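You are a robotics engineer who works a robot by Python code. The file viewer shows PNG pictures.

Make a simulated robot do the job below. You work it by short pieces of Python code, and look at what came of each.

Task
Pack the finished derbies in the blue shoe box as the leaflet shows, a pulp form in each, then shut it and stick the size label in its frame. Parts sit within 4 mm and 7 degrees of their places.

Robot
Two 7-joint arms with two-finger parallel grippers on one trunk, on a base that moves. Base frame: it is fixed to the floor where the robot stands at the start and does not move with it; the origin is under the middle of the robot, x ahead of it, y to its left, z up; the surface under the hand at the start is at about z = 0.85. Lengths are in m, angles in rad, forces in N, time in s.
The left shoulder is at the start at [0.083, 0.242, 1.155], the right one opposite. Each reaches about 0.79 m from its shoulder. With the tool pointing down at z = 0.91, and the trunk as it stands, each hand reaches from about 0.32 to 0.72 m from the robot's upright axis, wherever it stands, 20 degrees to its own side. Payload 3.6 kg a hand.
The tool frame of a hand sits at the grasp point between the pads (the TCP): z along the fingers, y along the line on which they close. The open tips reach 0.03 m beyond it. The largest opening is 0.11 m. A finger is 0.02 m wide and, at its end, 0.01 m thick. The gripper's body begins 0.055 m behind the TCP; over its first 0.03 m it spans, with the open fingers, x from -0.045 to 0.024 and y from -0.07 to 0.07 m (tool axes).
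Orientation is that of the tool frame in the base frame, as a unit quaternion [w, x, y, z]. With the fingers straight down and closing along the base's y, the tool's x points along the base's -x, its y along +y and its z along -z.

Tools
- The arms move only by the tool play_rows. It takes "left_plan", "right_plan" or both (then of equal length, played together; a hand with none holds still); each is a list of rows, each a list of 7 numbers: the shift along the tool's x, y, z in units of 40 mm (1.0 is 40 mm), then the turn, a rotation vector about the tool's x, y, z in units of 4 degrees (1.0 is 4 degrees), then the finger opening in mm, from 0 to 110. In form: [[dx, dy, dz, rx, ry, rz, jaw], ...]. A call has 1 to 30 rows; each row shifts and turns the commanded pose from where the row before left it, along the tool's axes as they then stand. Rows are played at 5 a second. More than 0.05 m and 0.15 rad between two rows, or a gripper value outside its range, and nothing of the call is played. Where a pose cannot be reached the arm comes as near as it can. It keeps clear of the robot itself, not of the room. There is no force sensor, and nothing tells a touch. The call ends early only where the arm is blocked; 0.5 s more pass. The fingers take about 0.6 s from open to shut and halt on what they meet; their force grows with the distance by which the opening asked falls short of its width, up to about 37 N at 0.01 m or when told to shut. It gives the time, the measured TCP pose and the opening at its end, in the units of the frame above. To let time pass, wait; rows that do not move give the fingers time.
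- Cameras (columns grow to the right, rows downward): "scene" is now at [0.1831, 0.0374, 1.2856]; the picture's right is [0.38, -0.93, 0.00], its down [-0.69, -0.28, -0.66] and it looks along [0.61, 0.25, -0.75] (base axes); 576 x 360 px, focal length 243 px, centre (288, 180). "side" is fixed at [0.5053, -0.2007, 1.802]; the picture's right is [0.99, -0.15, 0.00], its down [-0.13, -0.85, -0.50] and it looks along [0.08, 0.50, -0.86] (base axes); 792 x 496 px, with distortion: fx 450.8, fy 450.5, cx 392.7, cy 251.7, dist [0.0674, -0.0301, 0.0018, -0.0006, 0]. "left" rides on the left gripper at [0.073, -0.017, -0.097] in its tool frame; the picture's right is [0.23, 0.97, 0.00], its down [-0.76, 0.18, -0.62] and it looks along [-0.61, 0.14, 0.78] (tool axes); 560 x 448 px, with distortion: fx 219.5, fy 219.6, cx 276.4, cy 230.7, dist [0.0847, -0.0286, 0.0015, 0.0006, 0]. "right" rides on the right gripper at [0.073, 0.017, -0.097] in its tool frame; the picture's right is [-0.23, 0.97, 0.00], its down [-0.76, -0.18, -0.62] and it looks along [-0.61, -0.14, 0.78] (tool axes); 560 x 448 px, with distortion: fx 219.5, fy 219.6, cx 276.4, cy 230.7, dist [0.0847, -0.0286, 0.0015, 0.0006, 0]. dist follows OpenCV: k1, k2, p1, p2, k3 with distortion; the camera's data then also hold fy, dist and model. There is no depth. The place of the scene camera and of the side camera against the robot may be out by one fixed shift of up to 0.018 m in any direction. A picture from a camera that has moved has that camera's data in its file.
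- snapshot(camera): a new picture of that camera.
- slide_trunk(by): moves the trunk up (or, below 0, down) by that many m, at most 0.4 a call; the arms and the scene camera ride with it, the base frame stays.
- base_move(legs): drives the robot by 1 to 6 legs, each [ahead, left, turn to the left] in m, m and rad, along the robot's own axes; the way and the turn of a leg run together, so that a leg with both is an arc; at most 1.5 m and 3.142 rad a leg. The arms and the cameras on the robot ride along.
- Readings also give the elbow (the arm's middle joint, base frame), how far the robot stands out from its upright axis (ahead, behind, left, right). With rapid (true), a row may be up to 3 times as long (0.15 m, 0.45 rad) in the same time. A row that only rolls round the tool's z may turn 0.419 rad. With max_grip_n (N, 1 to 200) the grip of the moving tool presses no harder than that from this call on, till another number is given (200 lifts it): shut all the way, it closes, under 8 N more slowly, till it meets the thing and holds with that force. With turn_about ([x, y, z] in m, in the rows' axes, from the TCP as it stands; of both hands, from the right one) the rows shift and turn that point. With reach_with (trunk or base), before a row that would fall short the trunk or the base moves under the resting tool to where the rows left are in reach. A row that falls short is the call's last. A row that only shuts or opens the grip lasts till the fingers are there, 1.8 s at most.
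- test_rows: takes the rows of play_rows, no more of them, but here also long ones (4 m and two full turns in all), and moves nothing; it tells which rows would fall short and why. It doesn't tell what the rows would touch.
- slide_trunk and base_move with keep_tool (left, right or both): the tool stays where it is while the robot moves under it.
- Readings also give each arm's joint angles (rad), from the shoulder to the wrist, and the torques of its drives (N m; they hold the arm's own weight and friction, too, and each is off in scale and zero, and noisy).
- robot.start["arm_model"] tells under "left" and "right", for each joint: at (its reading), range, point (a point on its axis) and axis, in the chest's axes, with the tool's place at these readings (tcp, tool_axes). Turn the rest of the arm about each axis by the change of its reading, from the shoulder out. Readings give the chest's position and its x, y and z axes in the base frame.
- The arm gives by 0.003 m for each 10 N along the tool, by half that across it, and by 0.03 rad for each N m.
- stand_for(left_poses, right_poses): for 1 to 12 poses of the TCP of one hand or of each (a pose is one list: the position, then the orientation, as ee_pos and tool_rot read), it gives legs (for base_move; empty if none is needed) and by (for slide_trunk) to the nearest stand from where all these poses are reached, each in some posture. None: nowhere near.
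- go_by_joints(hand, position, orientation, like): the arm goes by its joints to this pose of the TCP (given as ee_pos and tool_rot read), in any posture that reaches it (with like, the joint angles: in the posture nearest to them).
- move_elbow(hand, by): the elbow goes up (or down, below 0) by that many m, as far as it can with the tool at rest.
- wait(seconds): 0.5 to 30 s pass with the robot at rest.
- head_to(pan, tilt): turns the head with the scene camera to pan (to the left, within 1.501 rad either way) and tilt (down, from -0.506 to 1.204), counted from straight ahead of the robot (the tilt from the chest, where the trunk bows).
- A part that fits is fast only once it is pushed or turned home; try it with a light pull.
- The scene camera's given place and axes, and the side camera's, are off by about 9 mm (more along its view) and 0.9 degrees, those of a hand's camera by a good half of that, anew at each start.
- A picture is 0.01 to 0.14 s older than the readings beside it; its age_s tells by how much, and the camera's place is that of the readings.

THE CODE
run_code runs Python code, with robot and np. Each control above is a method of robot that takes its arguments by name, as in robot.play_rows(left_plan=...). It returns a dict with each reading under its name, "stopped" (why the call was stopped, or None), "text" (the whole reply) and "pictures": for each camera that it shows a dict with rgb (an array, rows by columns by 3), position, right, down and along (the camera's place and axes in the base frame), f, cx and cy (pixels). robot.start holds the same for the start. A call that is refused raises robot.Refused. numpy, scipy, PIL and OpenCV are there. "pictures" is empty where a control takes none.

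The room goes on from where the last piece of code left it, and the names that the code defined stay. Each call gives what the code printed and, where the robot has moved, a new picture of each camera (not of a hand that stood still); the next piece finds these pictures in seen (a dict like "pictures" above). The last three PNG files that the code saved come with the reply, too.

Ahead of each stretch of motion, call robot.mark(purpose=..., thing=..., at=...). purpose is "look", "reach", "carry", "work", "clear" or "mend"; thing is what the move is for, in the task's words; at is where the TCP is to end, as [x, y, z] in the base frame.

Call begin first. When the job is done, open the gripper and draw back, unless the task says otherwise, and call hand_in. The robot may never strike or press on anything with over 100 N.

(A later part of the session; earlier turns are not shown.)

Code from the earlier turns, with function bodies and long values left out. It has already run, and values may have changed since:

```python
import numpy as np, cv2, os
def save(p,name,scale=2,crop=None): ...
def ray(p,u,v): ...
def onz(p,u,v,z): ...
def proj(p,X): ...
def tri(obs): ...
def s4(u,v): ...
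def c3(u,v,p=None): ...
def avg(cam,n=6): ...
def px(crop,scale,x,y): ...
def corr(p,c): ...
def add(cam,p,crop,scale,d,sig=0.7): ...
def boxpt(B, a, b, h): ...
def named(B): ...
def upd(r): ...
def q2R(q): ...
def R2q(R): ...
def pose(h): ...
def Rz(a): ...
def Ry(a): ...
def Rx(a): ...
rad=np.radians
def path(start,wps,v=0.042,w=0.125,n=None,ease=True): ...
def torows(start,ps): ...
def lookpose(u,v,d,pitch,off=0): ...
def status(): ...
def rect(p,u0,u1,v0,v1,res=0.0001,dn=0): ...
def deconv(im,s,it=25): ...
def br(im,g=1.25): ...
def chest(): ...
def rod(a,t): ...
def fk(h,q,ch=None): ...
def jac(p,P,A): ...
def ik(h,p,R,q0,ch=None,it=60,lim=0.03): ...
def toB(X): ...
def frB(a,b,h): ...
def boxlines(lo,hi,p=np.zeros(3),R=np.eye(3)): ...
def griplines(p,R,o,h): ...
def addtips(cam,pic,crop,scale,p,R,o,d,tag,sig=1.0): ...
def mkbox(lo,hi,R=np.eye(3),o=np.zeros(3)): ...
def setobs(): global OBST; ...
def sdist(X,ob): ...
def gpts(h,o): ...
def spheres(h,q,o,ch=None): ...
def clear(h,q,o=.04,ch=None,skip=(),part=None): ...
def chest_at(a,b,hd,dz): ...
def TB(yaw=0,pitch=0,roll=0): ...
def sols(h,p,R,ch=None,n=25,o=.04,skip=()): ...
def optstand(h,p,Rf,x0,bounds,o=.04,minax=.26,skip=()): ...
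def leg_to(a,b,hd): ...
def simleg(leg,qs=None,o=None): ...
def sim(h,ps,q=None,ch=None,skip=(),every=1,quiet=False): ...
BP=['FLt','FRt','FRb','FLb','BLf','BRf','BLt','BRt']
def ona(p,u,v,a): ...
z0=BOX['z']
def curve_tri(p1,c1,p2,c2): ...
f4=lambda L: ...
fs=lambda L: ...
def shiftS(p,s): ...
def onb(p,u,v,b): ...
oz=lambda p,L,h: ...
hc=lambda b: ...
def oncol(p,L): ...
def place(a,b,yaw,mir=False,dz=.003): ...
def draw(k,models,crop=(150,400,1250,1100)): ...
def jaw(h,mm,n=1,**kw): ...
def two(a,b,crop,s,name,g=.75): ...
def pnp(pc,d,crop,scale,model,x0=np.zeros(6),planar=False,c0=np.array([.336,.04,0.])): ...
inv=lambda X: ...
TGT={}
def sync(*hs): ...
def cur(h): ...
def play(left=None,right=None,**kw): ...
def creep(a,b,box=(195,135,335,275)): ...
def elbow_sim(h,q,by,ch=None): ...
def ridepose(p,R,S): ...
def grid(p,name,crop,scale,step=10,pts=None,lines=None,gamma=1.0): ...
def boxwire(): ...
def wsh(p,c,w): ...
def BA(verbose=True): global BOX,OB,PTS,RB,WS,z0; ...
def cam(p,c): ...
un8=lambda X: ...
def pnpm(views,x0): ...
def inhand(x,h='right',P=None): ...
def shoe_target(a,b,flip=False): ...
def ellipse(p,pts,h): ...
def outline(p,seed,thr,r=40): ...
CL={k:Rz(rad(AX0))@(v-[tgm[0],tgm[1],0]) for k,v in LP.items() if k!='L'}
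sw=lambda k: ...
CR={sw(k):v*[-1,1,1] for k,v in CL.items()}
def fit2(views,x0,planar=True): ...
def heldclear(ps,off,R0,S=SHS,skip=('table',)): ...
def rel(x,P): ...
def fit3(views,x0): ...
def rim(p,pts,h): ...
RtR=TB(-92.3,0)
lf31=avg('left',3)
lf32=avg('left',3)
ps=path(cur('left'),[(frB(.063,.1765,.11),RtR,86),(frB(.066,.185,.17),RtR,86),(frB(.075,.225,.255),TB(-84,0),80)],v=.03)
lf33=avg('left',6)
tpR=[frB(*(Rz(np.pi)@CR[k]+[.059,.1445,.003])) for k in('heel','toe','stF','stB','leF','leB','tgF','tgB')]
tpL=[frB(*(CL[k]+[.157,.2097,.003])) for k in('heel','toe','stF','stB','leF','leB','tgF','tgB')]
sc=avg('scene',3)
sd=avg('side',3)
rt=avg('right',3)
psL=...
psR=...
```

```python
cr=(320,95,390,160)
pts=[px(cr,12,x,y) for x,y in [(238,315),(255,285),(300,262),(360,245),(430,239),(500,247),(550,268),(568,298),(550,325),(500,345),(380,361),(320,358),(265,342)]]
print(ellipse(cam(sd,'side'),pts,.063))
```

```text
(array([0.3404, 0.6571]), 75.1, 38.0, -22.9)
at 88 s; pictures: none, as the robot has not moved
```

```python
psL=path(cur('left'),[(frB(.075,.34,.32),TB(-72),75),(frB(.12,.52,.355),TB(-52),65),(frB(.27,.645,.335),TB(-26),60),(frB(.338,.655,.17),TB(-18),60)])
psR=path(cur('right'),[(frB(.008,-.0745,.15),TB(24),29),(frB(.012,-.06,.22),TB(40),29),(frB(.04,.02,.235),TB(70),29),(frB(.059,.082,.195),TB(90),29)],n=len(psL))
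q=sim('left',psL,quiet=True); sim('right',psR,quiet=True)
sim('left',path(psL[-1],[(frB(.34,.657,.081),TB(-22),60)]),q)
robot.mark(purpose='carry',thing='pulp form',at=psR[-1][0].tolist())
r=play(left=psL,right=psR); status()
sc=avg('scene',3); sd=avg('side',3); lf=avg('left',4); rt=avg('right',4)
save(sc,'sc.png',2); save(lf,'lf.png',2); save(rt,'rt.png',2)
```

```text
worst (np.float64(0.04166125868087315), 'leaf', 56)
worst (np.float64(0.04482012113428542), 'wR', 18)
0 [0.338 0.655 0.155] [ 1.49  1.21 -1.81  1.42  1.98 -1.42  0.72] e0.000 clr 0.041 leaf 56 elb [0.11 0.79 0.45]
1 [0.339 0.656 0.126] [ 1.42  1.17 -1.82  1.37  1.96 -1.33  0.65] e0.000 clr 0.050 leaf 56 elb [0.11 0.78 0.44]
2 [0.34  0.657 0.096] [ 1.36  1.13 -1.83  1.3   1.94 -1.25  0.57] e0.000 clr 0.055 leaf 75 elb [0.12 0.77 0.43]
3 [0.34  0.657 0.081] [ 1.32  1.1  -1.83  1.26  1.93 -1.21  0.54] e0.000 clr 0.046 leaf 75 elb [0.12 0.77 0.42]
worst (np.float64(0.04130443001830219), 'leaf', 56)
left err mm [-0.7  1.   1.8] deg [ 0.46  0.23 -0.07] open 0.0603
right err mm [-1.3  0.7 -2. ] deg [0.04 0.25 0.13] open 0.0306
left [0.55   0.7469 1.0227] open 0.0603 q [ 1.5   1.22 -1.78  1.44  1.99 -1.48  0.77] elbow [0.2845, 0.801, 1.3052]
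right [0.472  0.114  1.0439] open 0.0306 q [ 1.55  0.62 -1.79  1.86  1.92 -1.6  -0.26] elbow [0.3382, -0.1313, 1.3031]
t 92.0 base [0.0646, 0.2954, -0.085] trunk [-0.441, 0.322] chest [0.0836, 0.2952, 1.3298] [0.9947, -0.0896, -0.0505]
at 92 s; pictures: scene, right, left, side, sc.png, lf.png, rt.png
```

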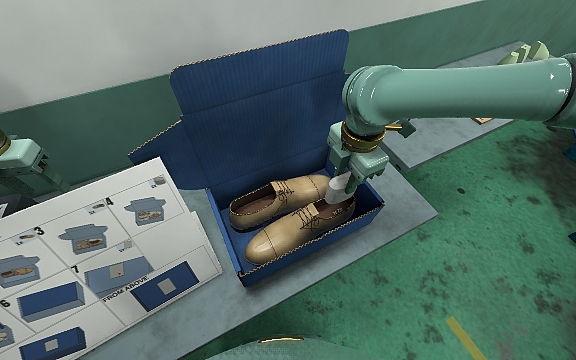

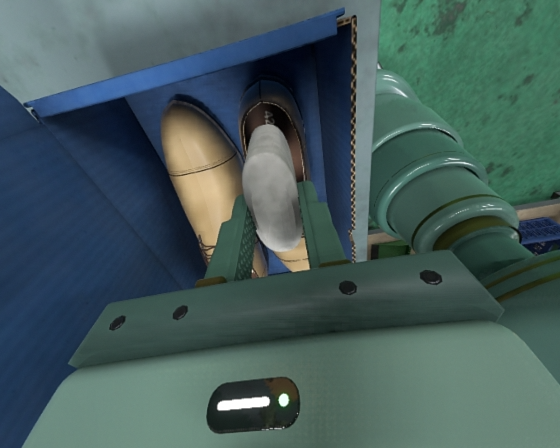

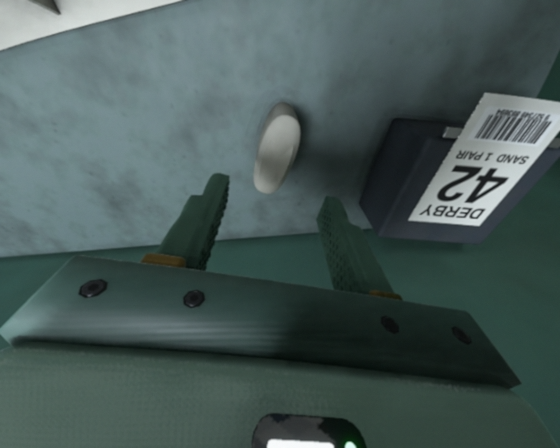

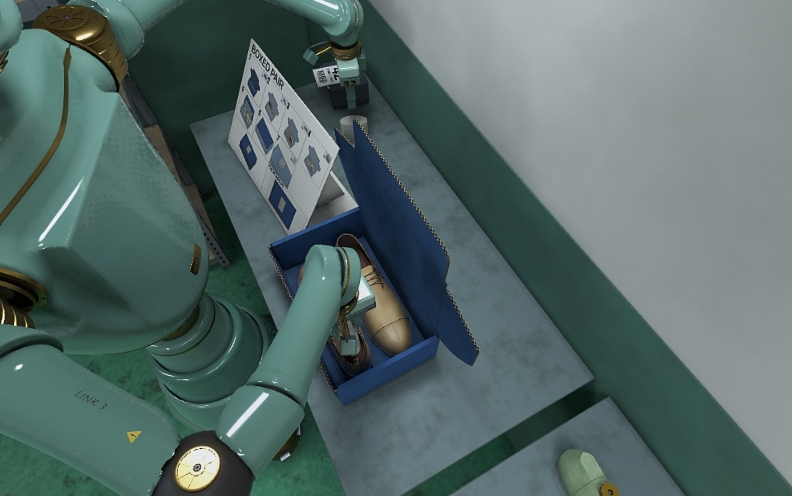

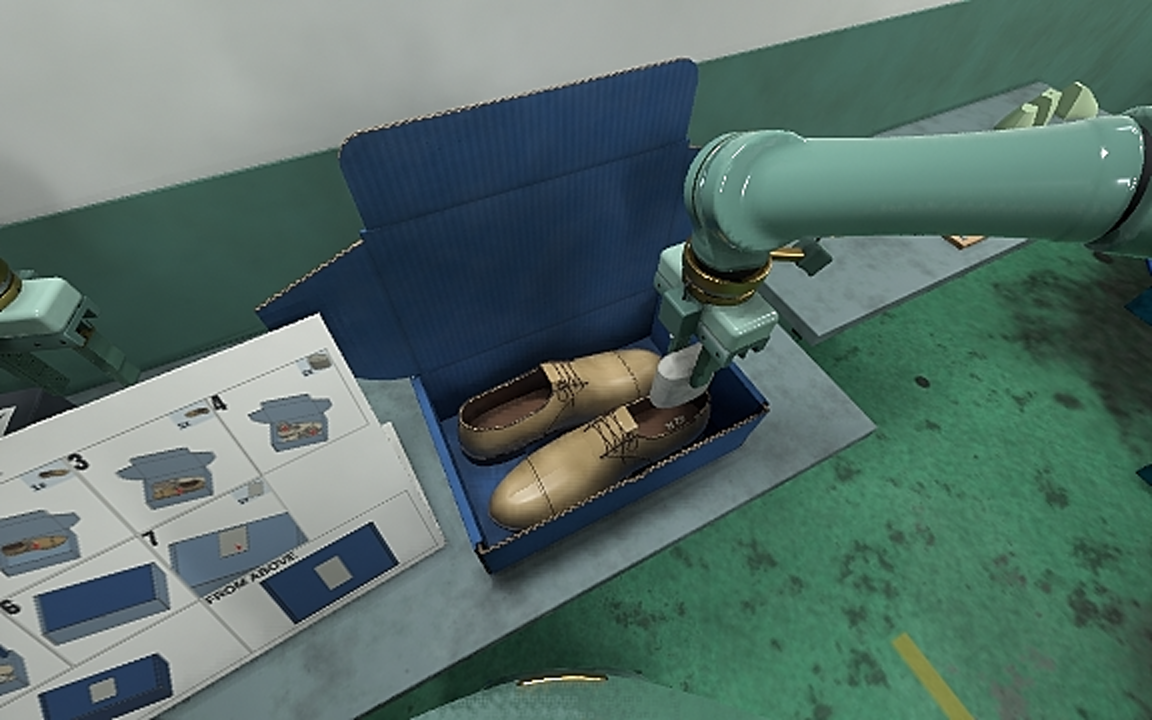

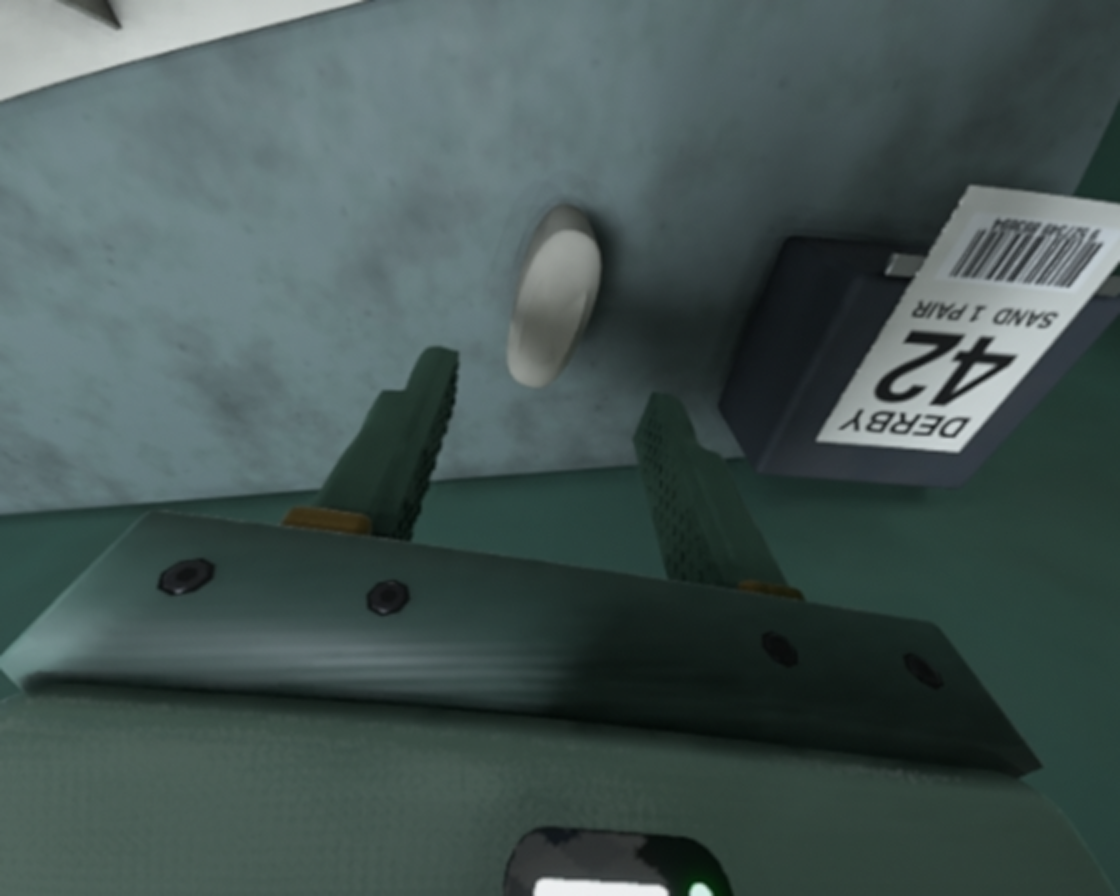

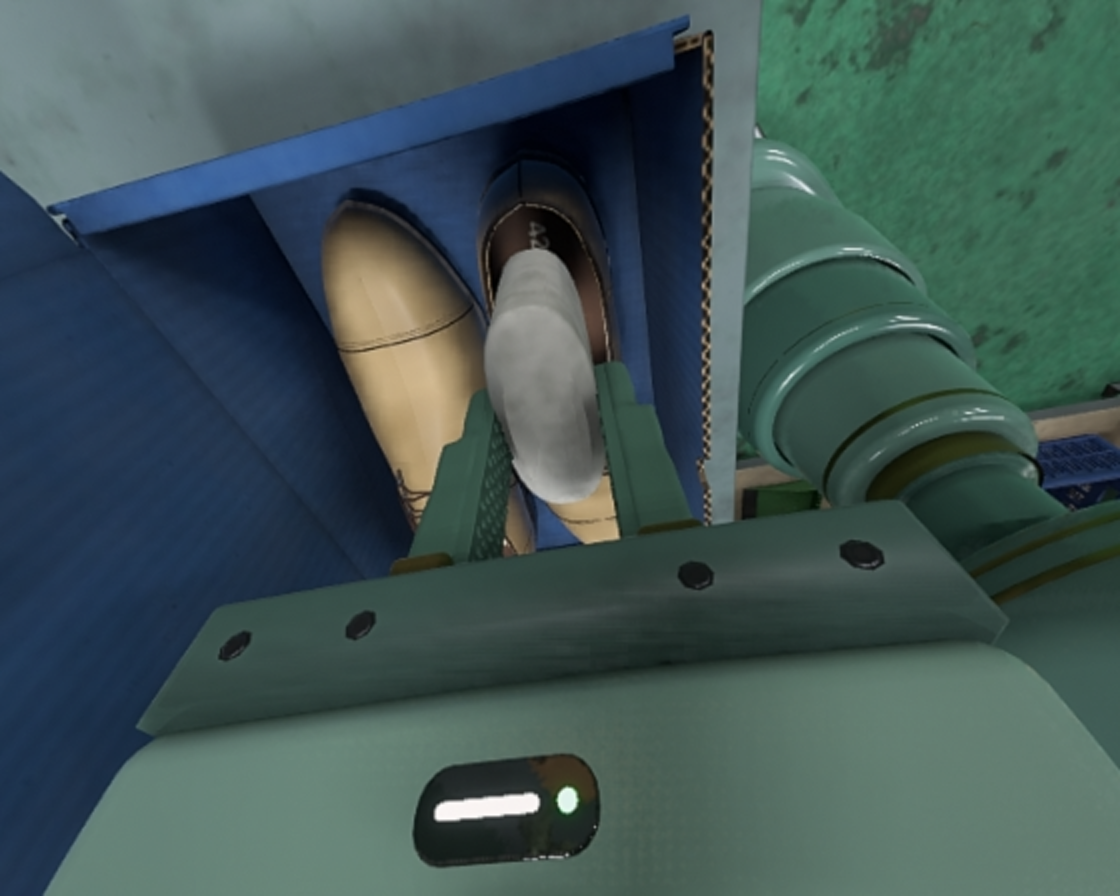

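```python
lf40,rt40,sd40,sc40=lf,rt,sd,sc
print(CR.keys() if isinstance(CR,dict) else type(CR))
cr=cam(rt,'right');cl=cam(lf,'left')
Lb,Wb,Hb=.354,.215,.1135
pts=[frB(a,b,Hb) for a in(0,.003,Wb) for b in (0,.0105)]
pts+=[frB(.059+y,.1445-x,h) for x,y,h in [(.108,0,.087),(.09,.02,.083),(.09,-.02,.083),(.06,.025,.075),(.06,-.025,.075)]]
grid(cr,'g1.png',(220,0,380,260),5,0,pts=pts,gamma=.7)
grid(cl,'g2.png',(230,85,330,205),8,0,gamma=.8)
grid(cl,'g3.png',(340,80,560,260),6,0,gamma=.7)
```

```text
dict_keys(['eF1', 'eF2', 'eB1', 'eB2', 'heel', 'kB', 'leF', 'leB', 'lo', 'stF', 'stB', 'tgF', 'tgB', 'x1', 'x2', 'x3', 'toe'])
at 92 s; pictures: g1.png, g2.png, g3.png
```

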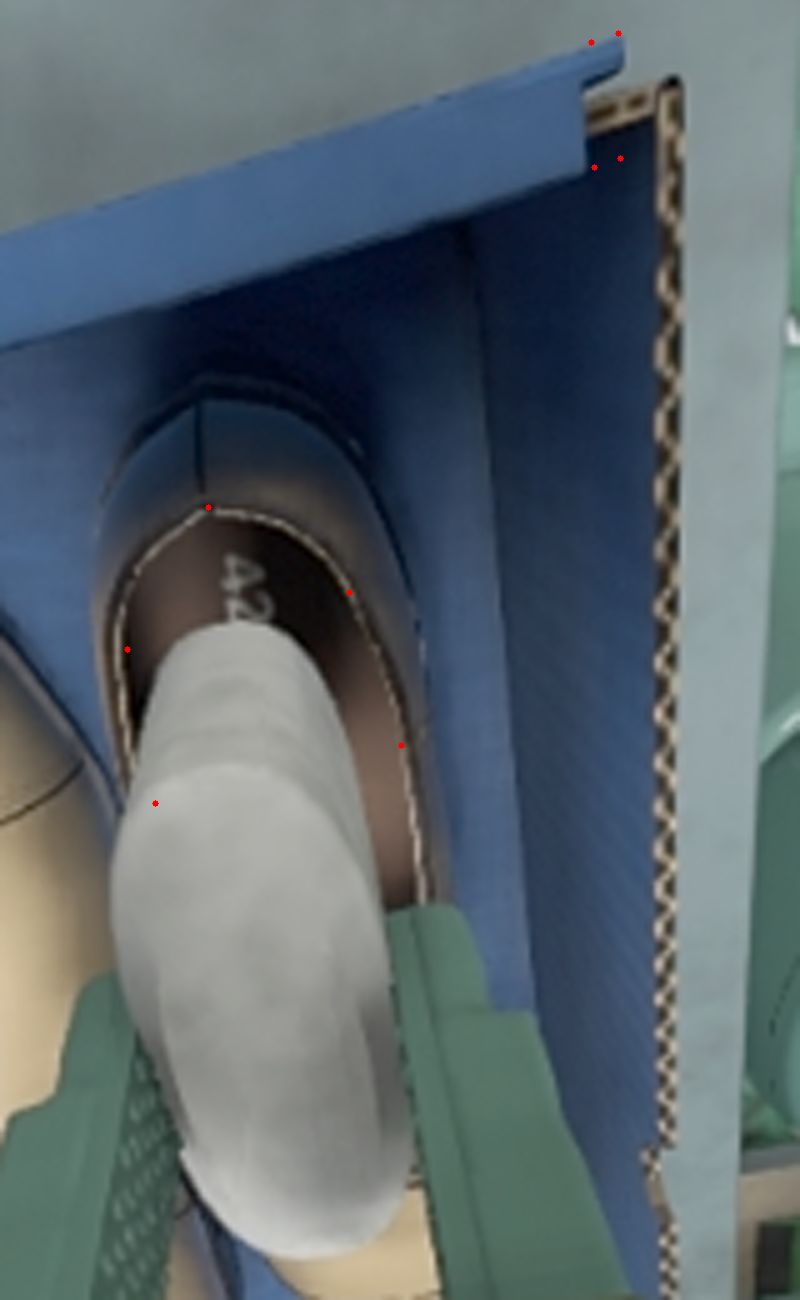

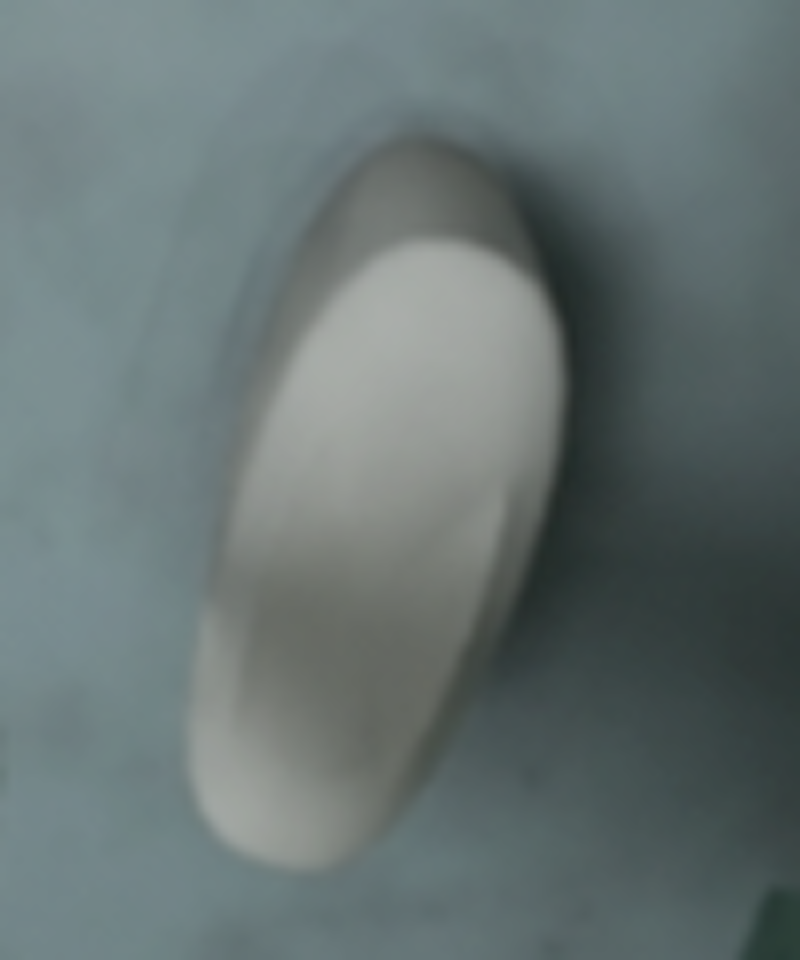

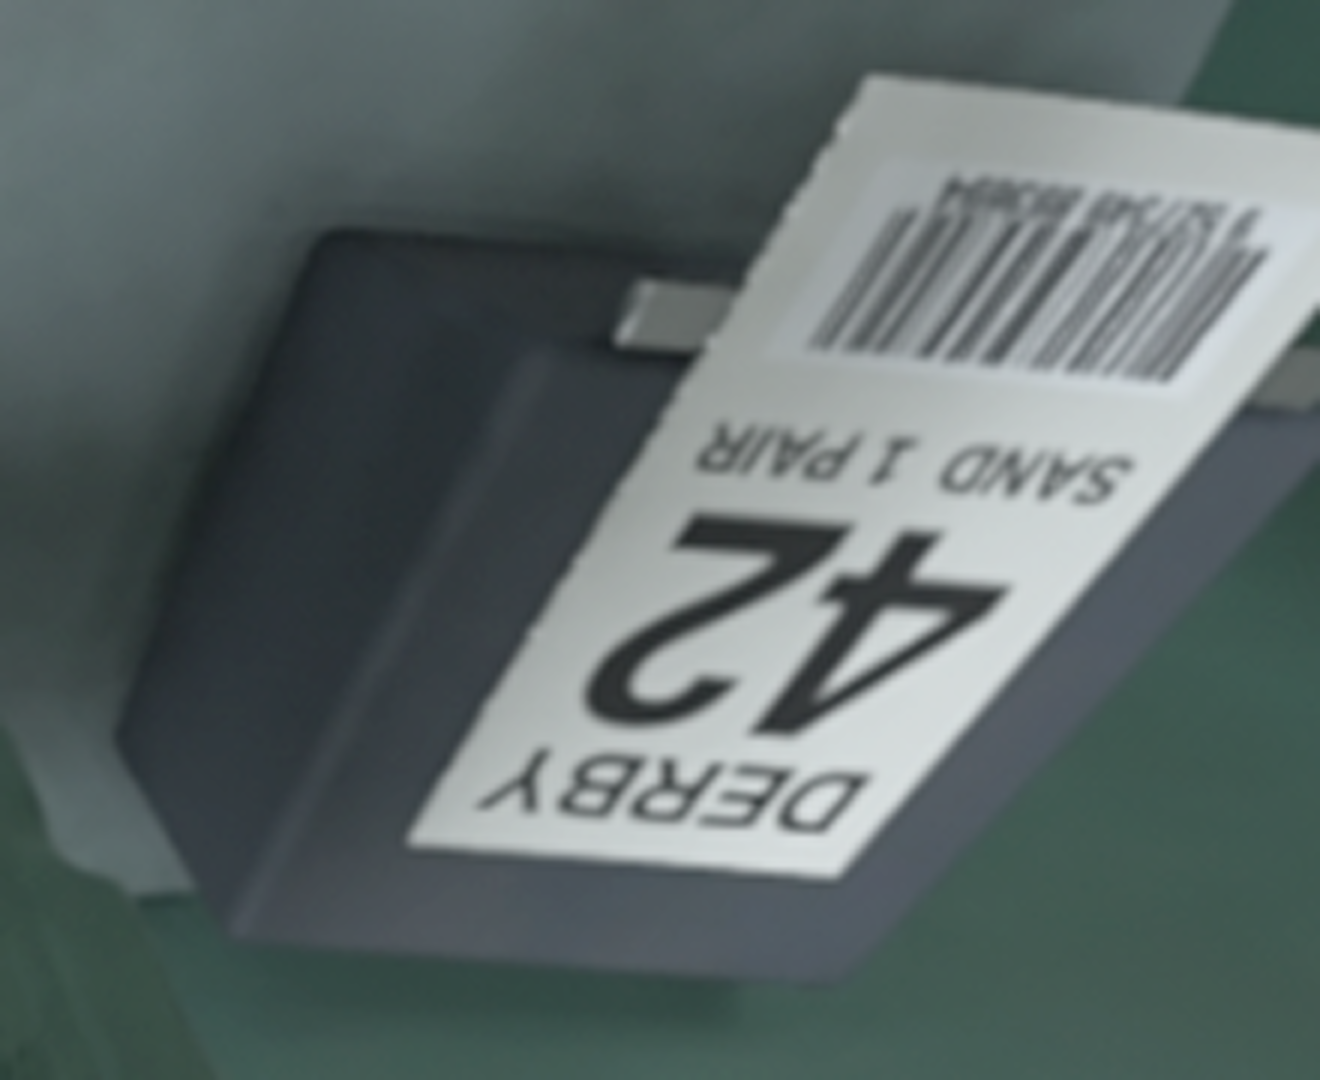

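```python
c1=(220,0,380,260)
print('cam',toB(cr['position']))
for nm,(x,y),h in [('front top out',(683,85),.1135),('front top in',(657,90),.1135),('front top out2',(679,1130),.1135),('front top in2',(654,1130),.1135),('floor edge',(462,232),.003),('floor edge2',(530,1000),.003),('side tip',(622,38),.1135),('side in',(584,172),.1135),('side outer',(5,233),.1135),('side inner',(5,348),.1135)]:
    print(nm,toB(onz(cr,*px(c1,5,x,y),z0+h)).round(4))
c2=(230,85,330,205)
pts=[px(c2,8,x,y) for x,y in [(435,238),(490,248),(540,285),(566,360),(560,470),(525,580),(470,710),(400,815),(345,865),(295,872),(230,848),(192,780),(192,690),(210,590),(240,470),(290,360),(350,275),(390,246)]]
for h in(.06,.063,.066): print(h,ellipse(cl,pts,h))
print('bottom tip',toB(onz(cl,*px(c2,8,425,135),z0)).round(4), 'top tip',toB(onz(cl,*px(c2,8,450,239),z0+.063)).round(4))
print({k:toB(v).round(4) if np.ndim(v)==1 and len(v)==3 else v for k,v in BP.items()} if isinstance(BP,dict) else BP)
print(BOX)
lines=[[frB(0,0,Hb),frB(0,Lb,Hb),frB(Wb,Lb,Hb),frB(Wb,0,Hb),frB(0,0,Hb)],[frB(.003,.0105,.003),frB(.003,Lb-.0105,.003),frB(Wb-.003,Lb-.0105,.003),frB(Wb-.003,.0105,.003),frB(.003,.0105,.003)]]
grid(cr,'g1.png',(0,0,400,300),4,0,lines=lines,gamma=.6)
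grid(cam(lf33,'left'),'g2.png',(100,0,560,330),4,0,lines=lines,gamma=.6)
```

```text
cam [0.0426 0.0079 0.2934]
front top out [-0.0071  0.006   0.1135]
front top in [-0.0042  0.0057  0.1135]
front top out2 [-0.0078  0.1614  0.1135]
front top in2 [-0.0028  0.1602  0.1135]
floor edge [0.0045 0.0155 0.003 ]
floor edge2 [0.0047 0.1941 0.003 ]
side tip [-0.0004  0.0005  0.1135]
side in [0.0042 0.0107 0.1135]
side outer [0.0735 0.0003 0.1135]
side inner [0.0778 0.0105 0.1135]
0.06 (array([0.3415, 0.6557]), 79.0, 36.3, -24.6)
0.063 (array([0.3404, 0.6557]), 77.9, 35.7, -24.6)
0.066 (array([0.3393, 0.6558]), 76.7, 35.2, -24.6)
bottom tip [0.306  0.6673 0.    ] top tip [0.3056 0.6677 0.063 ]
['FLt', 'FRt', 'FRb', 'FLb', 'BLf', 'BRf', 'BLt', 'BRt']
{'x': np.float64(0.4442356075825507), 'y': np.float64(0.016564435526396602), 'z': np.float64(0.850933290045043), 'yaw': np.float64(0.3314647002841404), 'L': np.float64(0.3542035017795171), 'W': np.float64(0.21501853543218855), 'H': np.float64(0.11345968498892706), 'ts': np.float64(0.010486017703645463), 'tb': np.float64(0.003153868165922662)}
at 92 s; pictures: g1.png, g2.png
```

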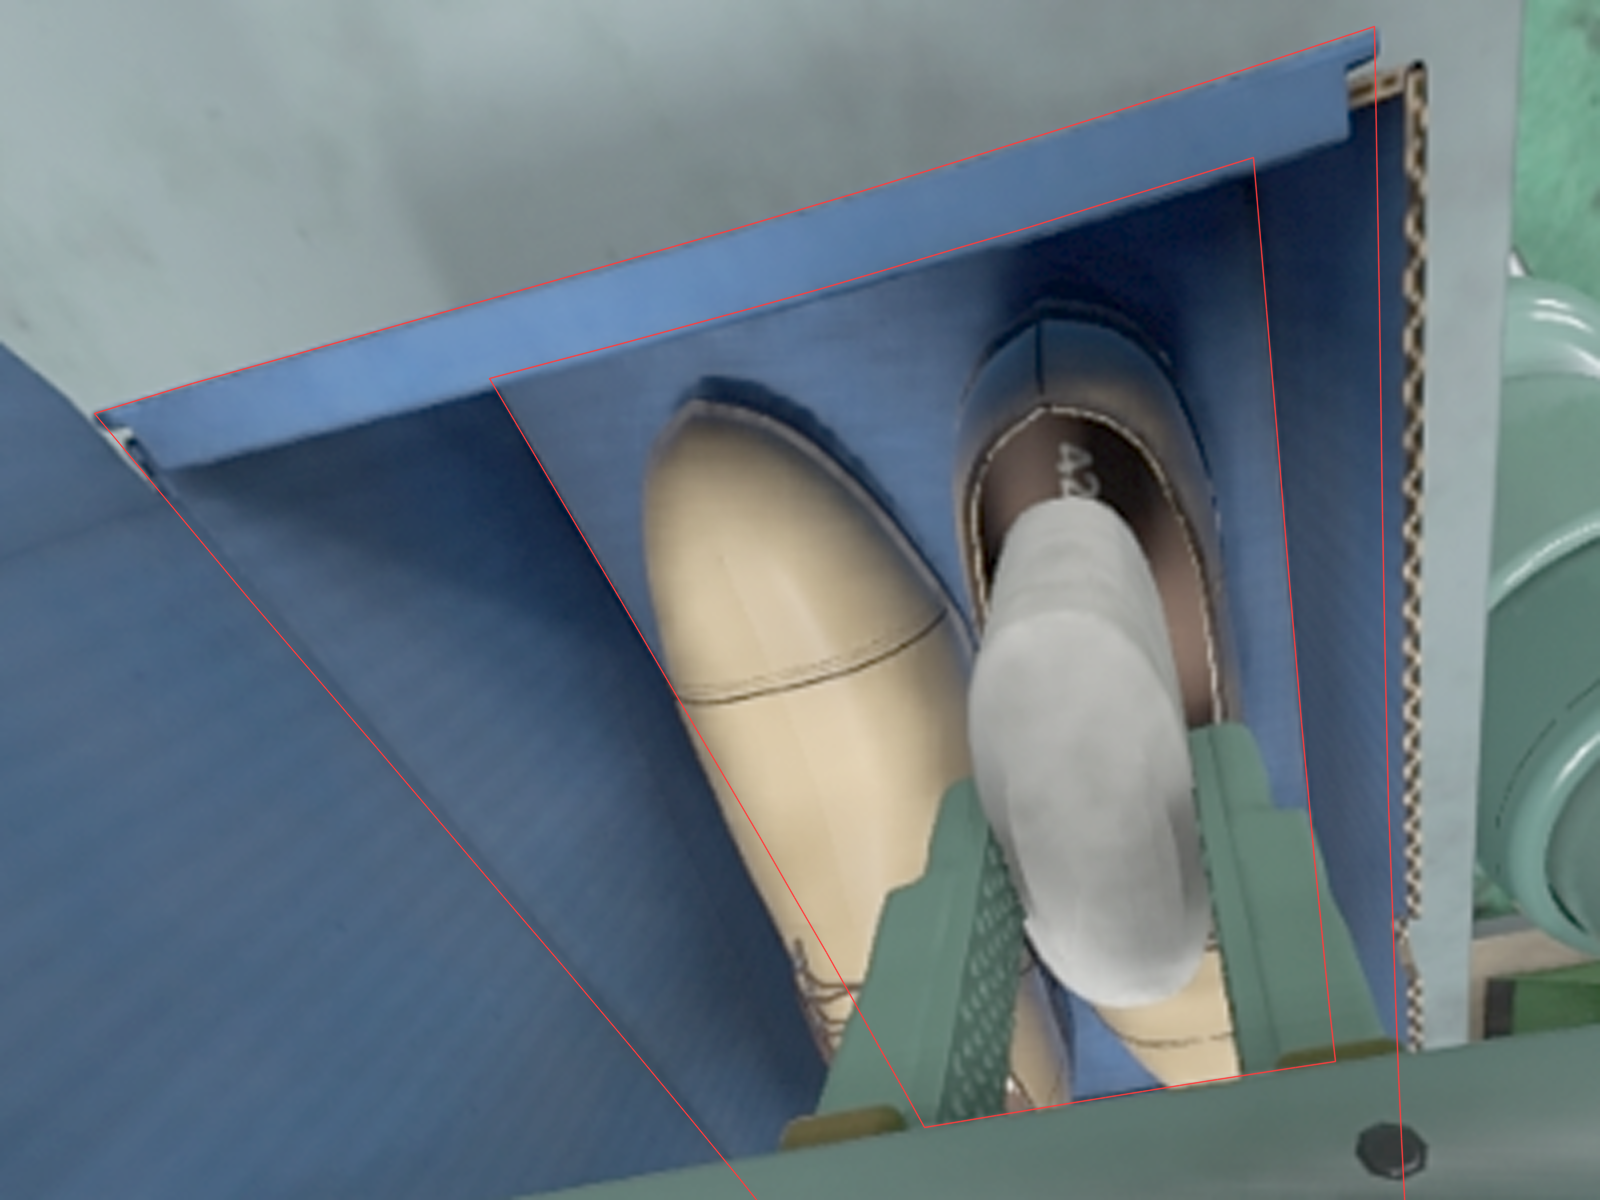

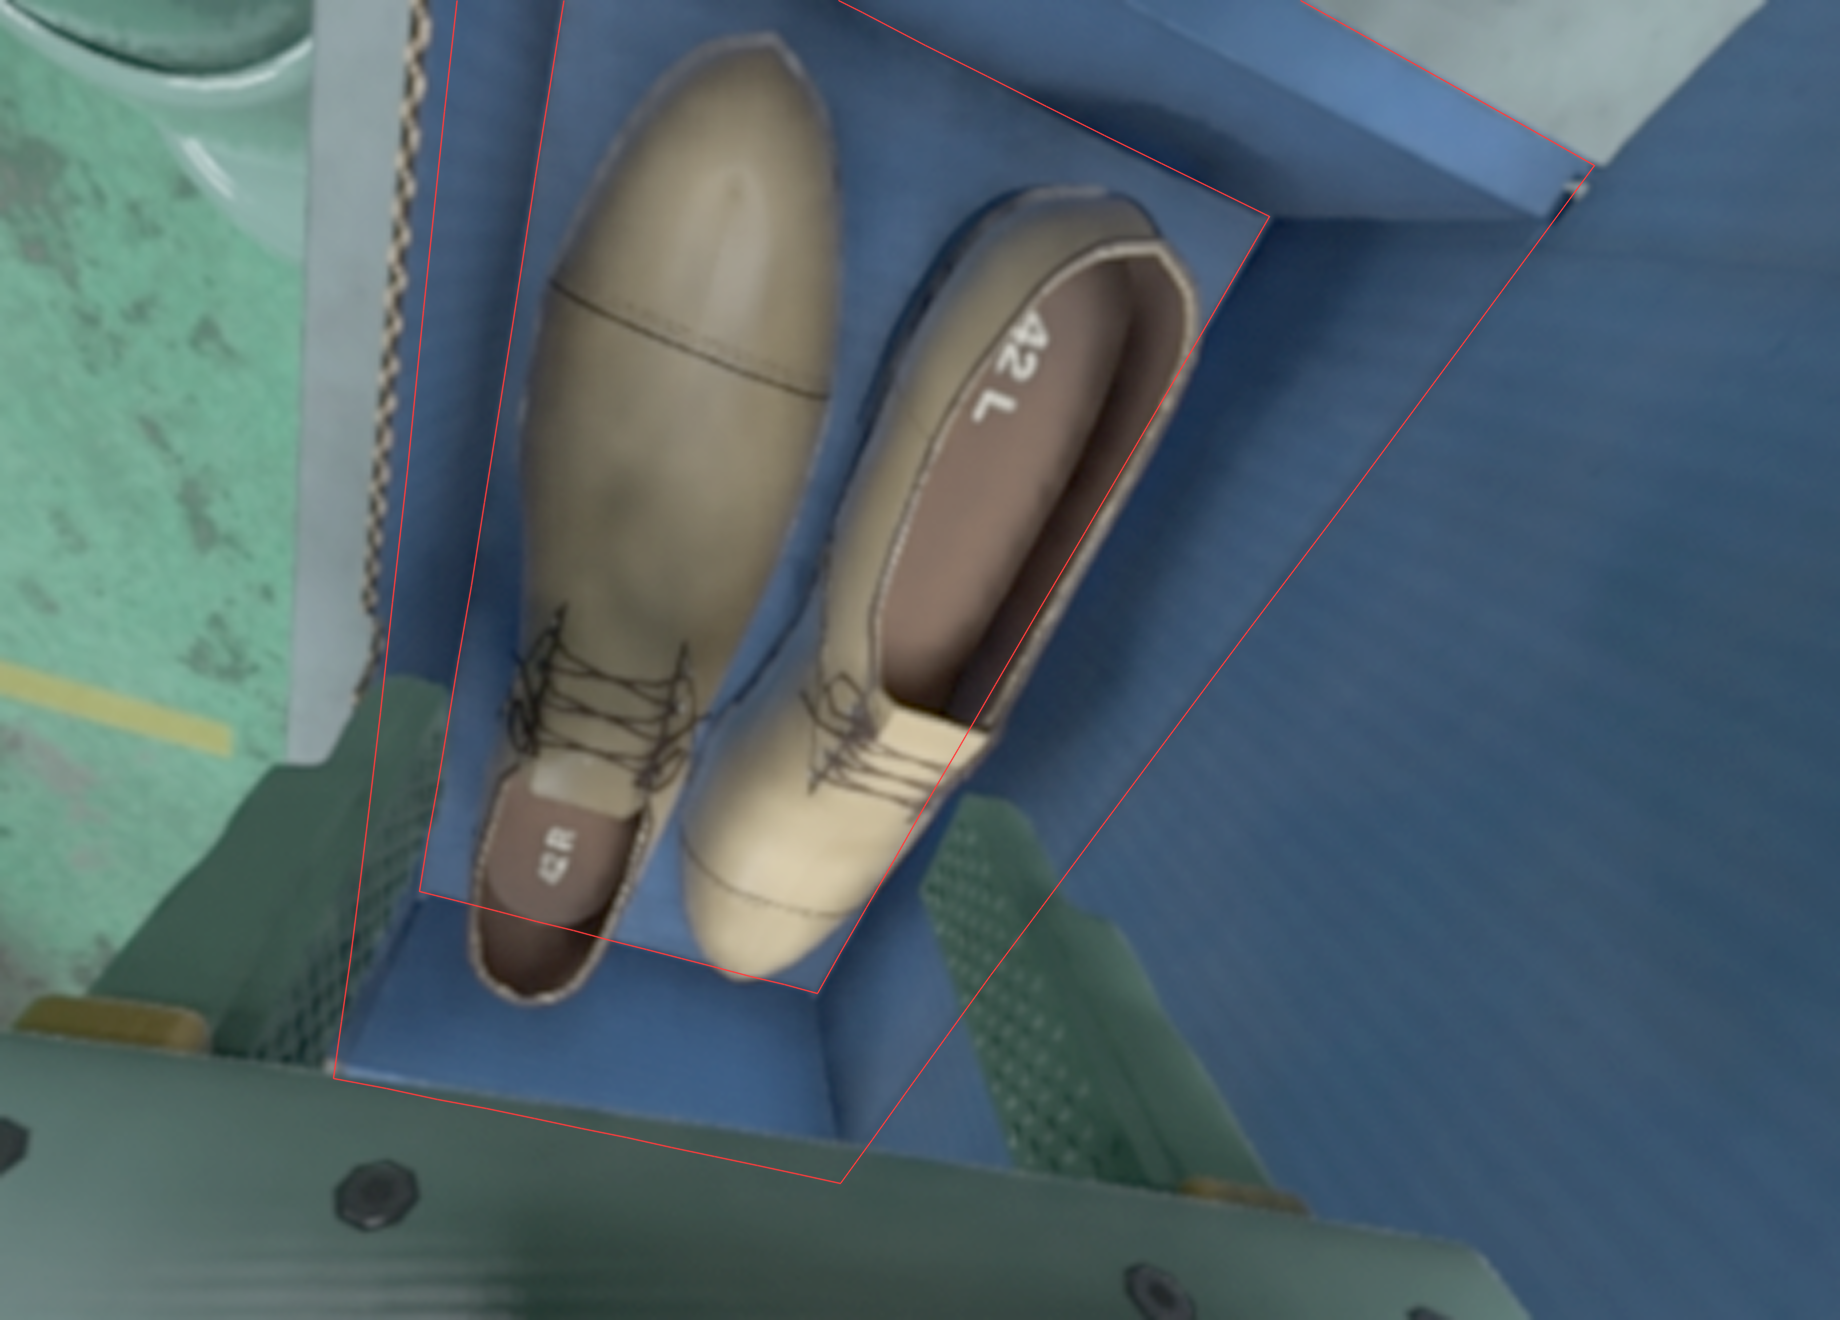

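```python
eR=pose('right')[0]-TGT['right'][0]; eL=pose('left')[0]-TGT['left'][0]; print(eR,eL)
psR=path(cur('right'),[(frB(.059,.082,.1115)-eR,TB(90),29)],n=6)
psL=path(cur('left'),[(frB(.3404,.6557,.125)-eL,TB(-24.6),52),(frB(.3404,.6557,.0805)-eL,TB(-24.6),48)],n=6)
robot.mark(purpose='carry',thing='pulp form',at=psR[-1][0].tolist())
r=play(left=psL,right=psR); status()
print(toB(pose('left')[0]).round(4),toB(pose('right')[0]).round(4))
sc=avg('scene',3); lf=avg('left',4); rt=avg('right',4)
save(sc,'sc.png',6,(230,130,400,270)); save(lf,'lf.png',2); save(rt,'rt.png',2)
```

```text
[-0.0013  0.0007 -0.002 ] [-0.0007  0.001   0.0018]
left err mm [0.1 0.9 1.2] deg [ 0.13  0.34 -0.24] open 0.0481
right err mm [-1.6  1.5 -2.7] deg [-0.03  0.16  0.13] open 0.0307
left [0.5535 0.7473 0.9309] open 0.0481 q [ 1.27  1.09 -1.77  1.24  1.92 -1.23  0.49] elbow [0.308, 0.7798, 1.2643]
right [0.4731 0.1141 0.9618] open 0.0307 q [ 1.37  0.58 -1.81  1.73  1.72 -1.48 -0.34] elbow [0.3349, -0.1152, 1.2518]
t 93.9 base [0.0646, 0.2954, -0.085] trunk [-0.441, 0.322] chest [0.0839, 0.2953, 1.3297] [0.9947, -0.0896, -0.0507]
[0.3411 0.6554 0.08  ] [0.059  0.0828 0.1109]
at 94 s; pictures: scene, right, left, side, sc.png, lf.png, rt.png
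```

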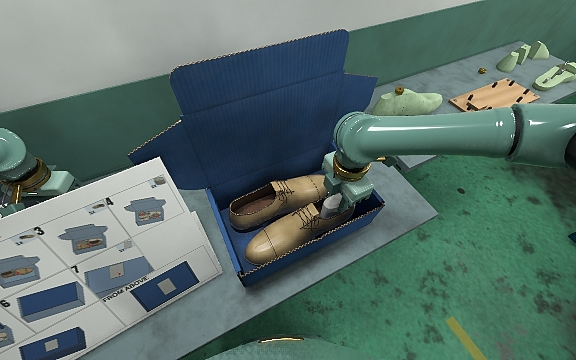

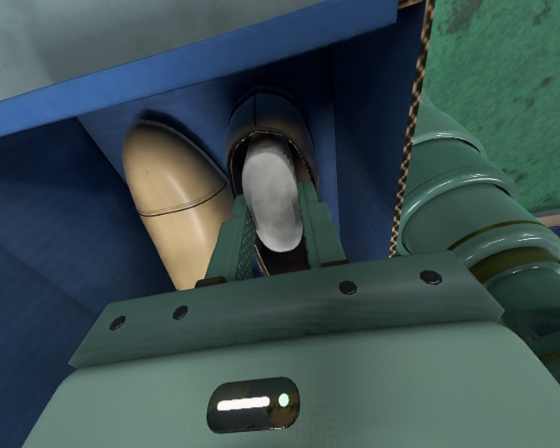

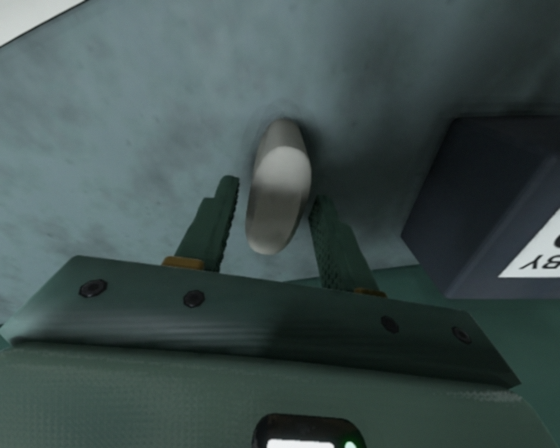

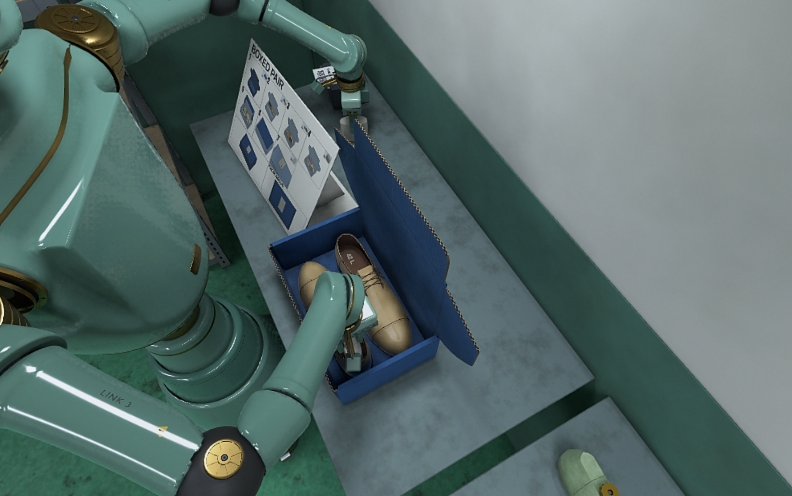

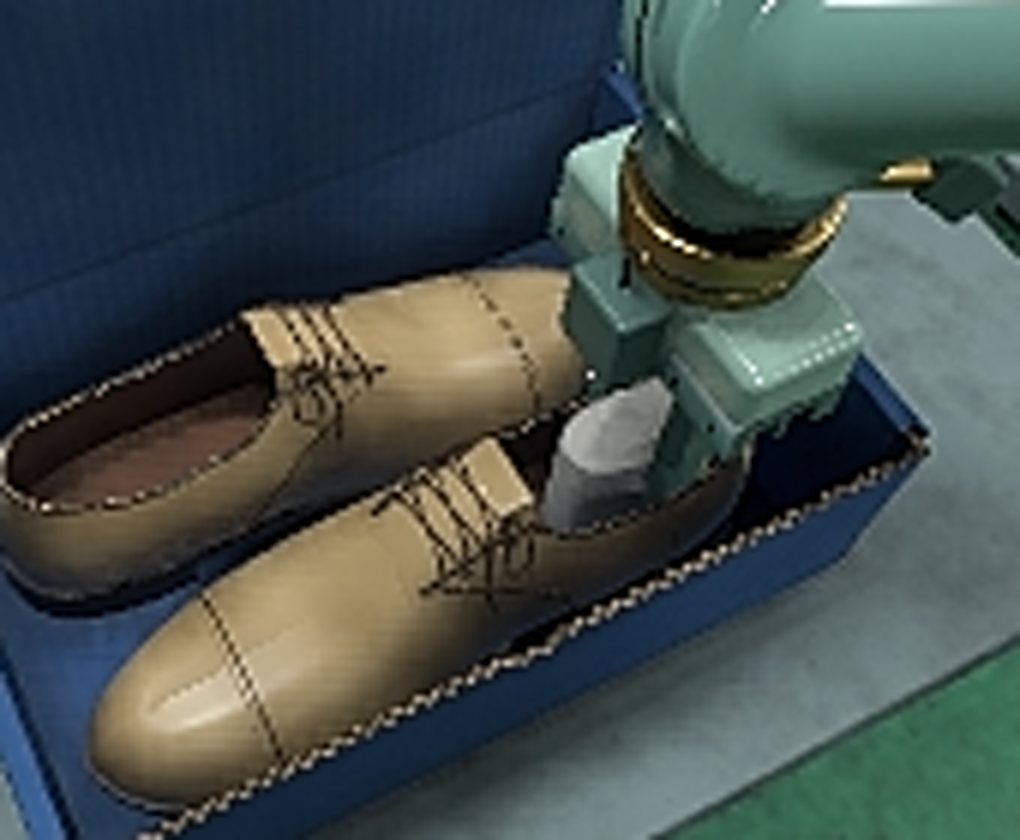

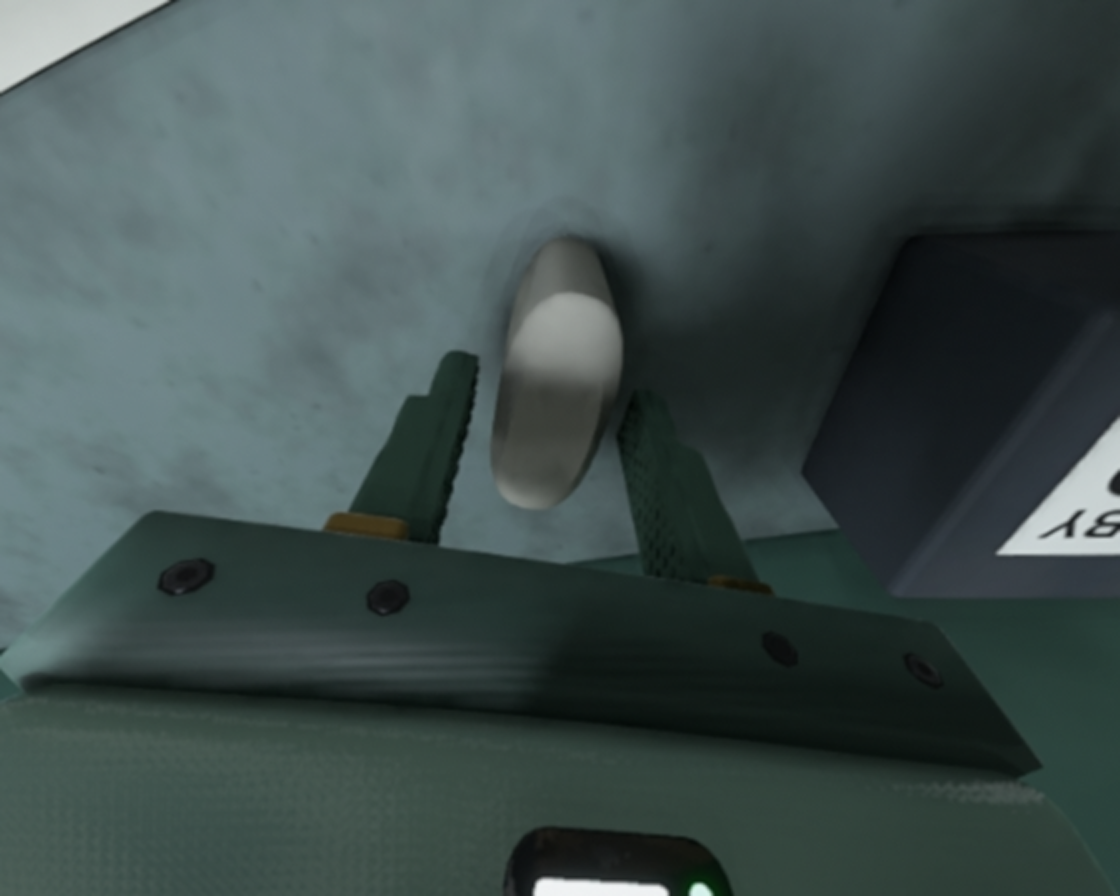

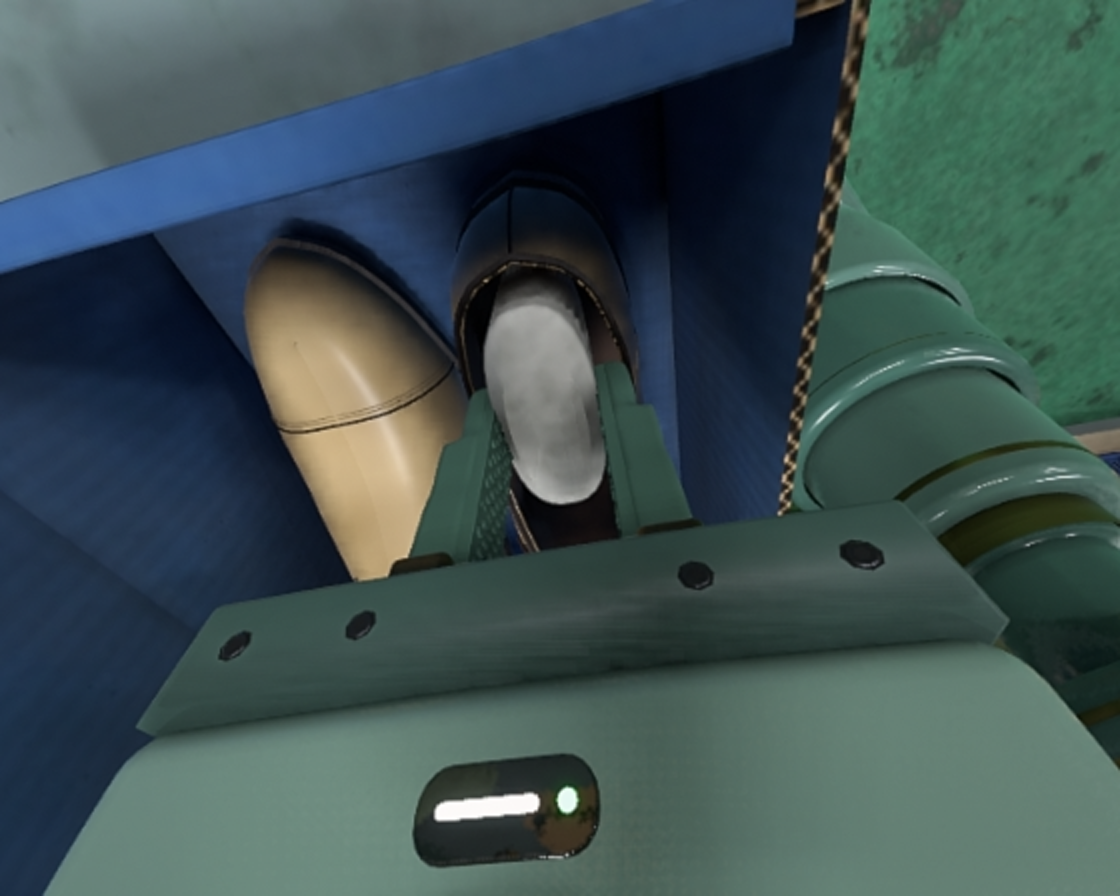

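```python
lf41,rt41=lf,rt
cl=cam(lf,'left');cr=cam(rt,'right')
def ell(c,yaw,h,A=.0385,B=.017):
    t=np.linspace(0,2*np.pi,25);R=Rz(rad(yaw))[:2,:2]
    return [frB(*(np.array(c)+R@np.array([A*np.cos(x),B*np.sin(x)])),h) for x in t]
grid(cl,'g1.png',(210,100,350,270),6,0,lines=[ell((.3404,.6557),-24.6,.063),ell((.3404,.6557),-24.6,0)],gamma=.7)
c=toB(pose('right')[0])
grid(cr,'g2.png',(210,80,350,290),6,0,lines=[ell(c[:2],90,c[2]-.017)],gamma=.6)
```

```text
at 94 s; pictures: g1.png, g2.png
```

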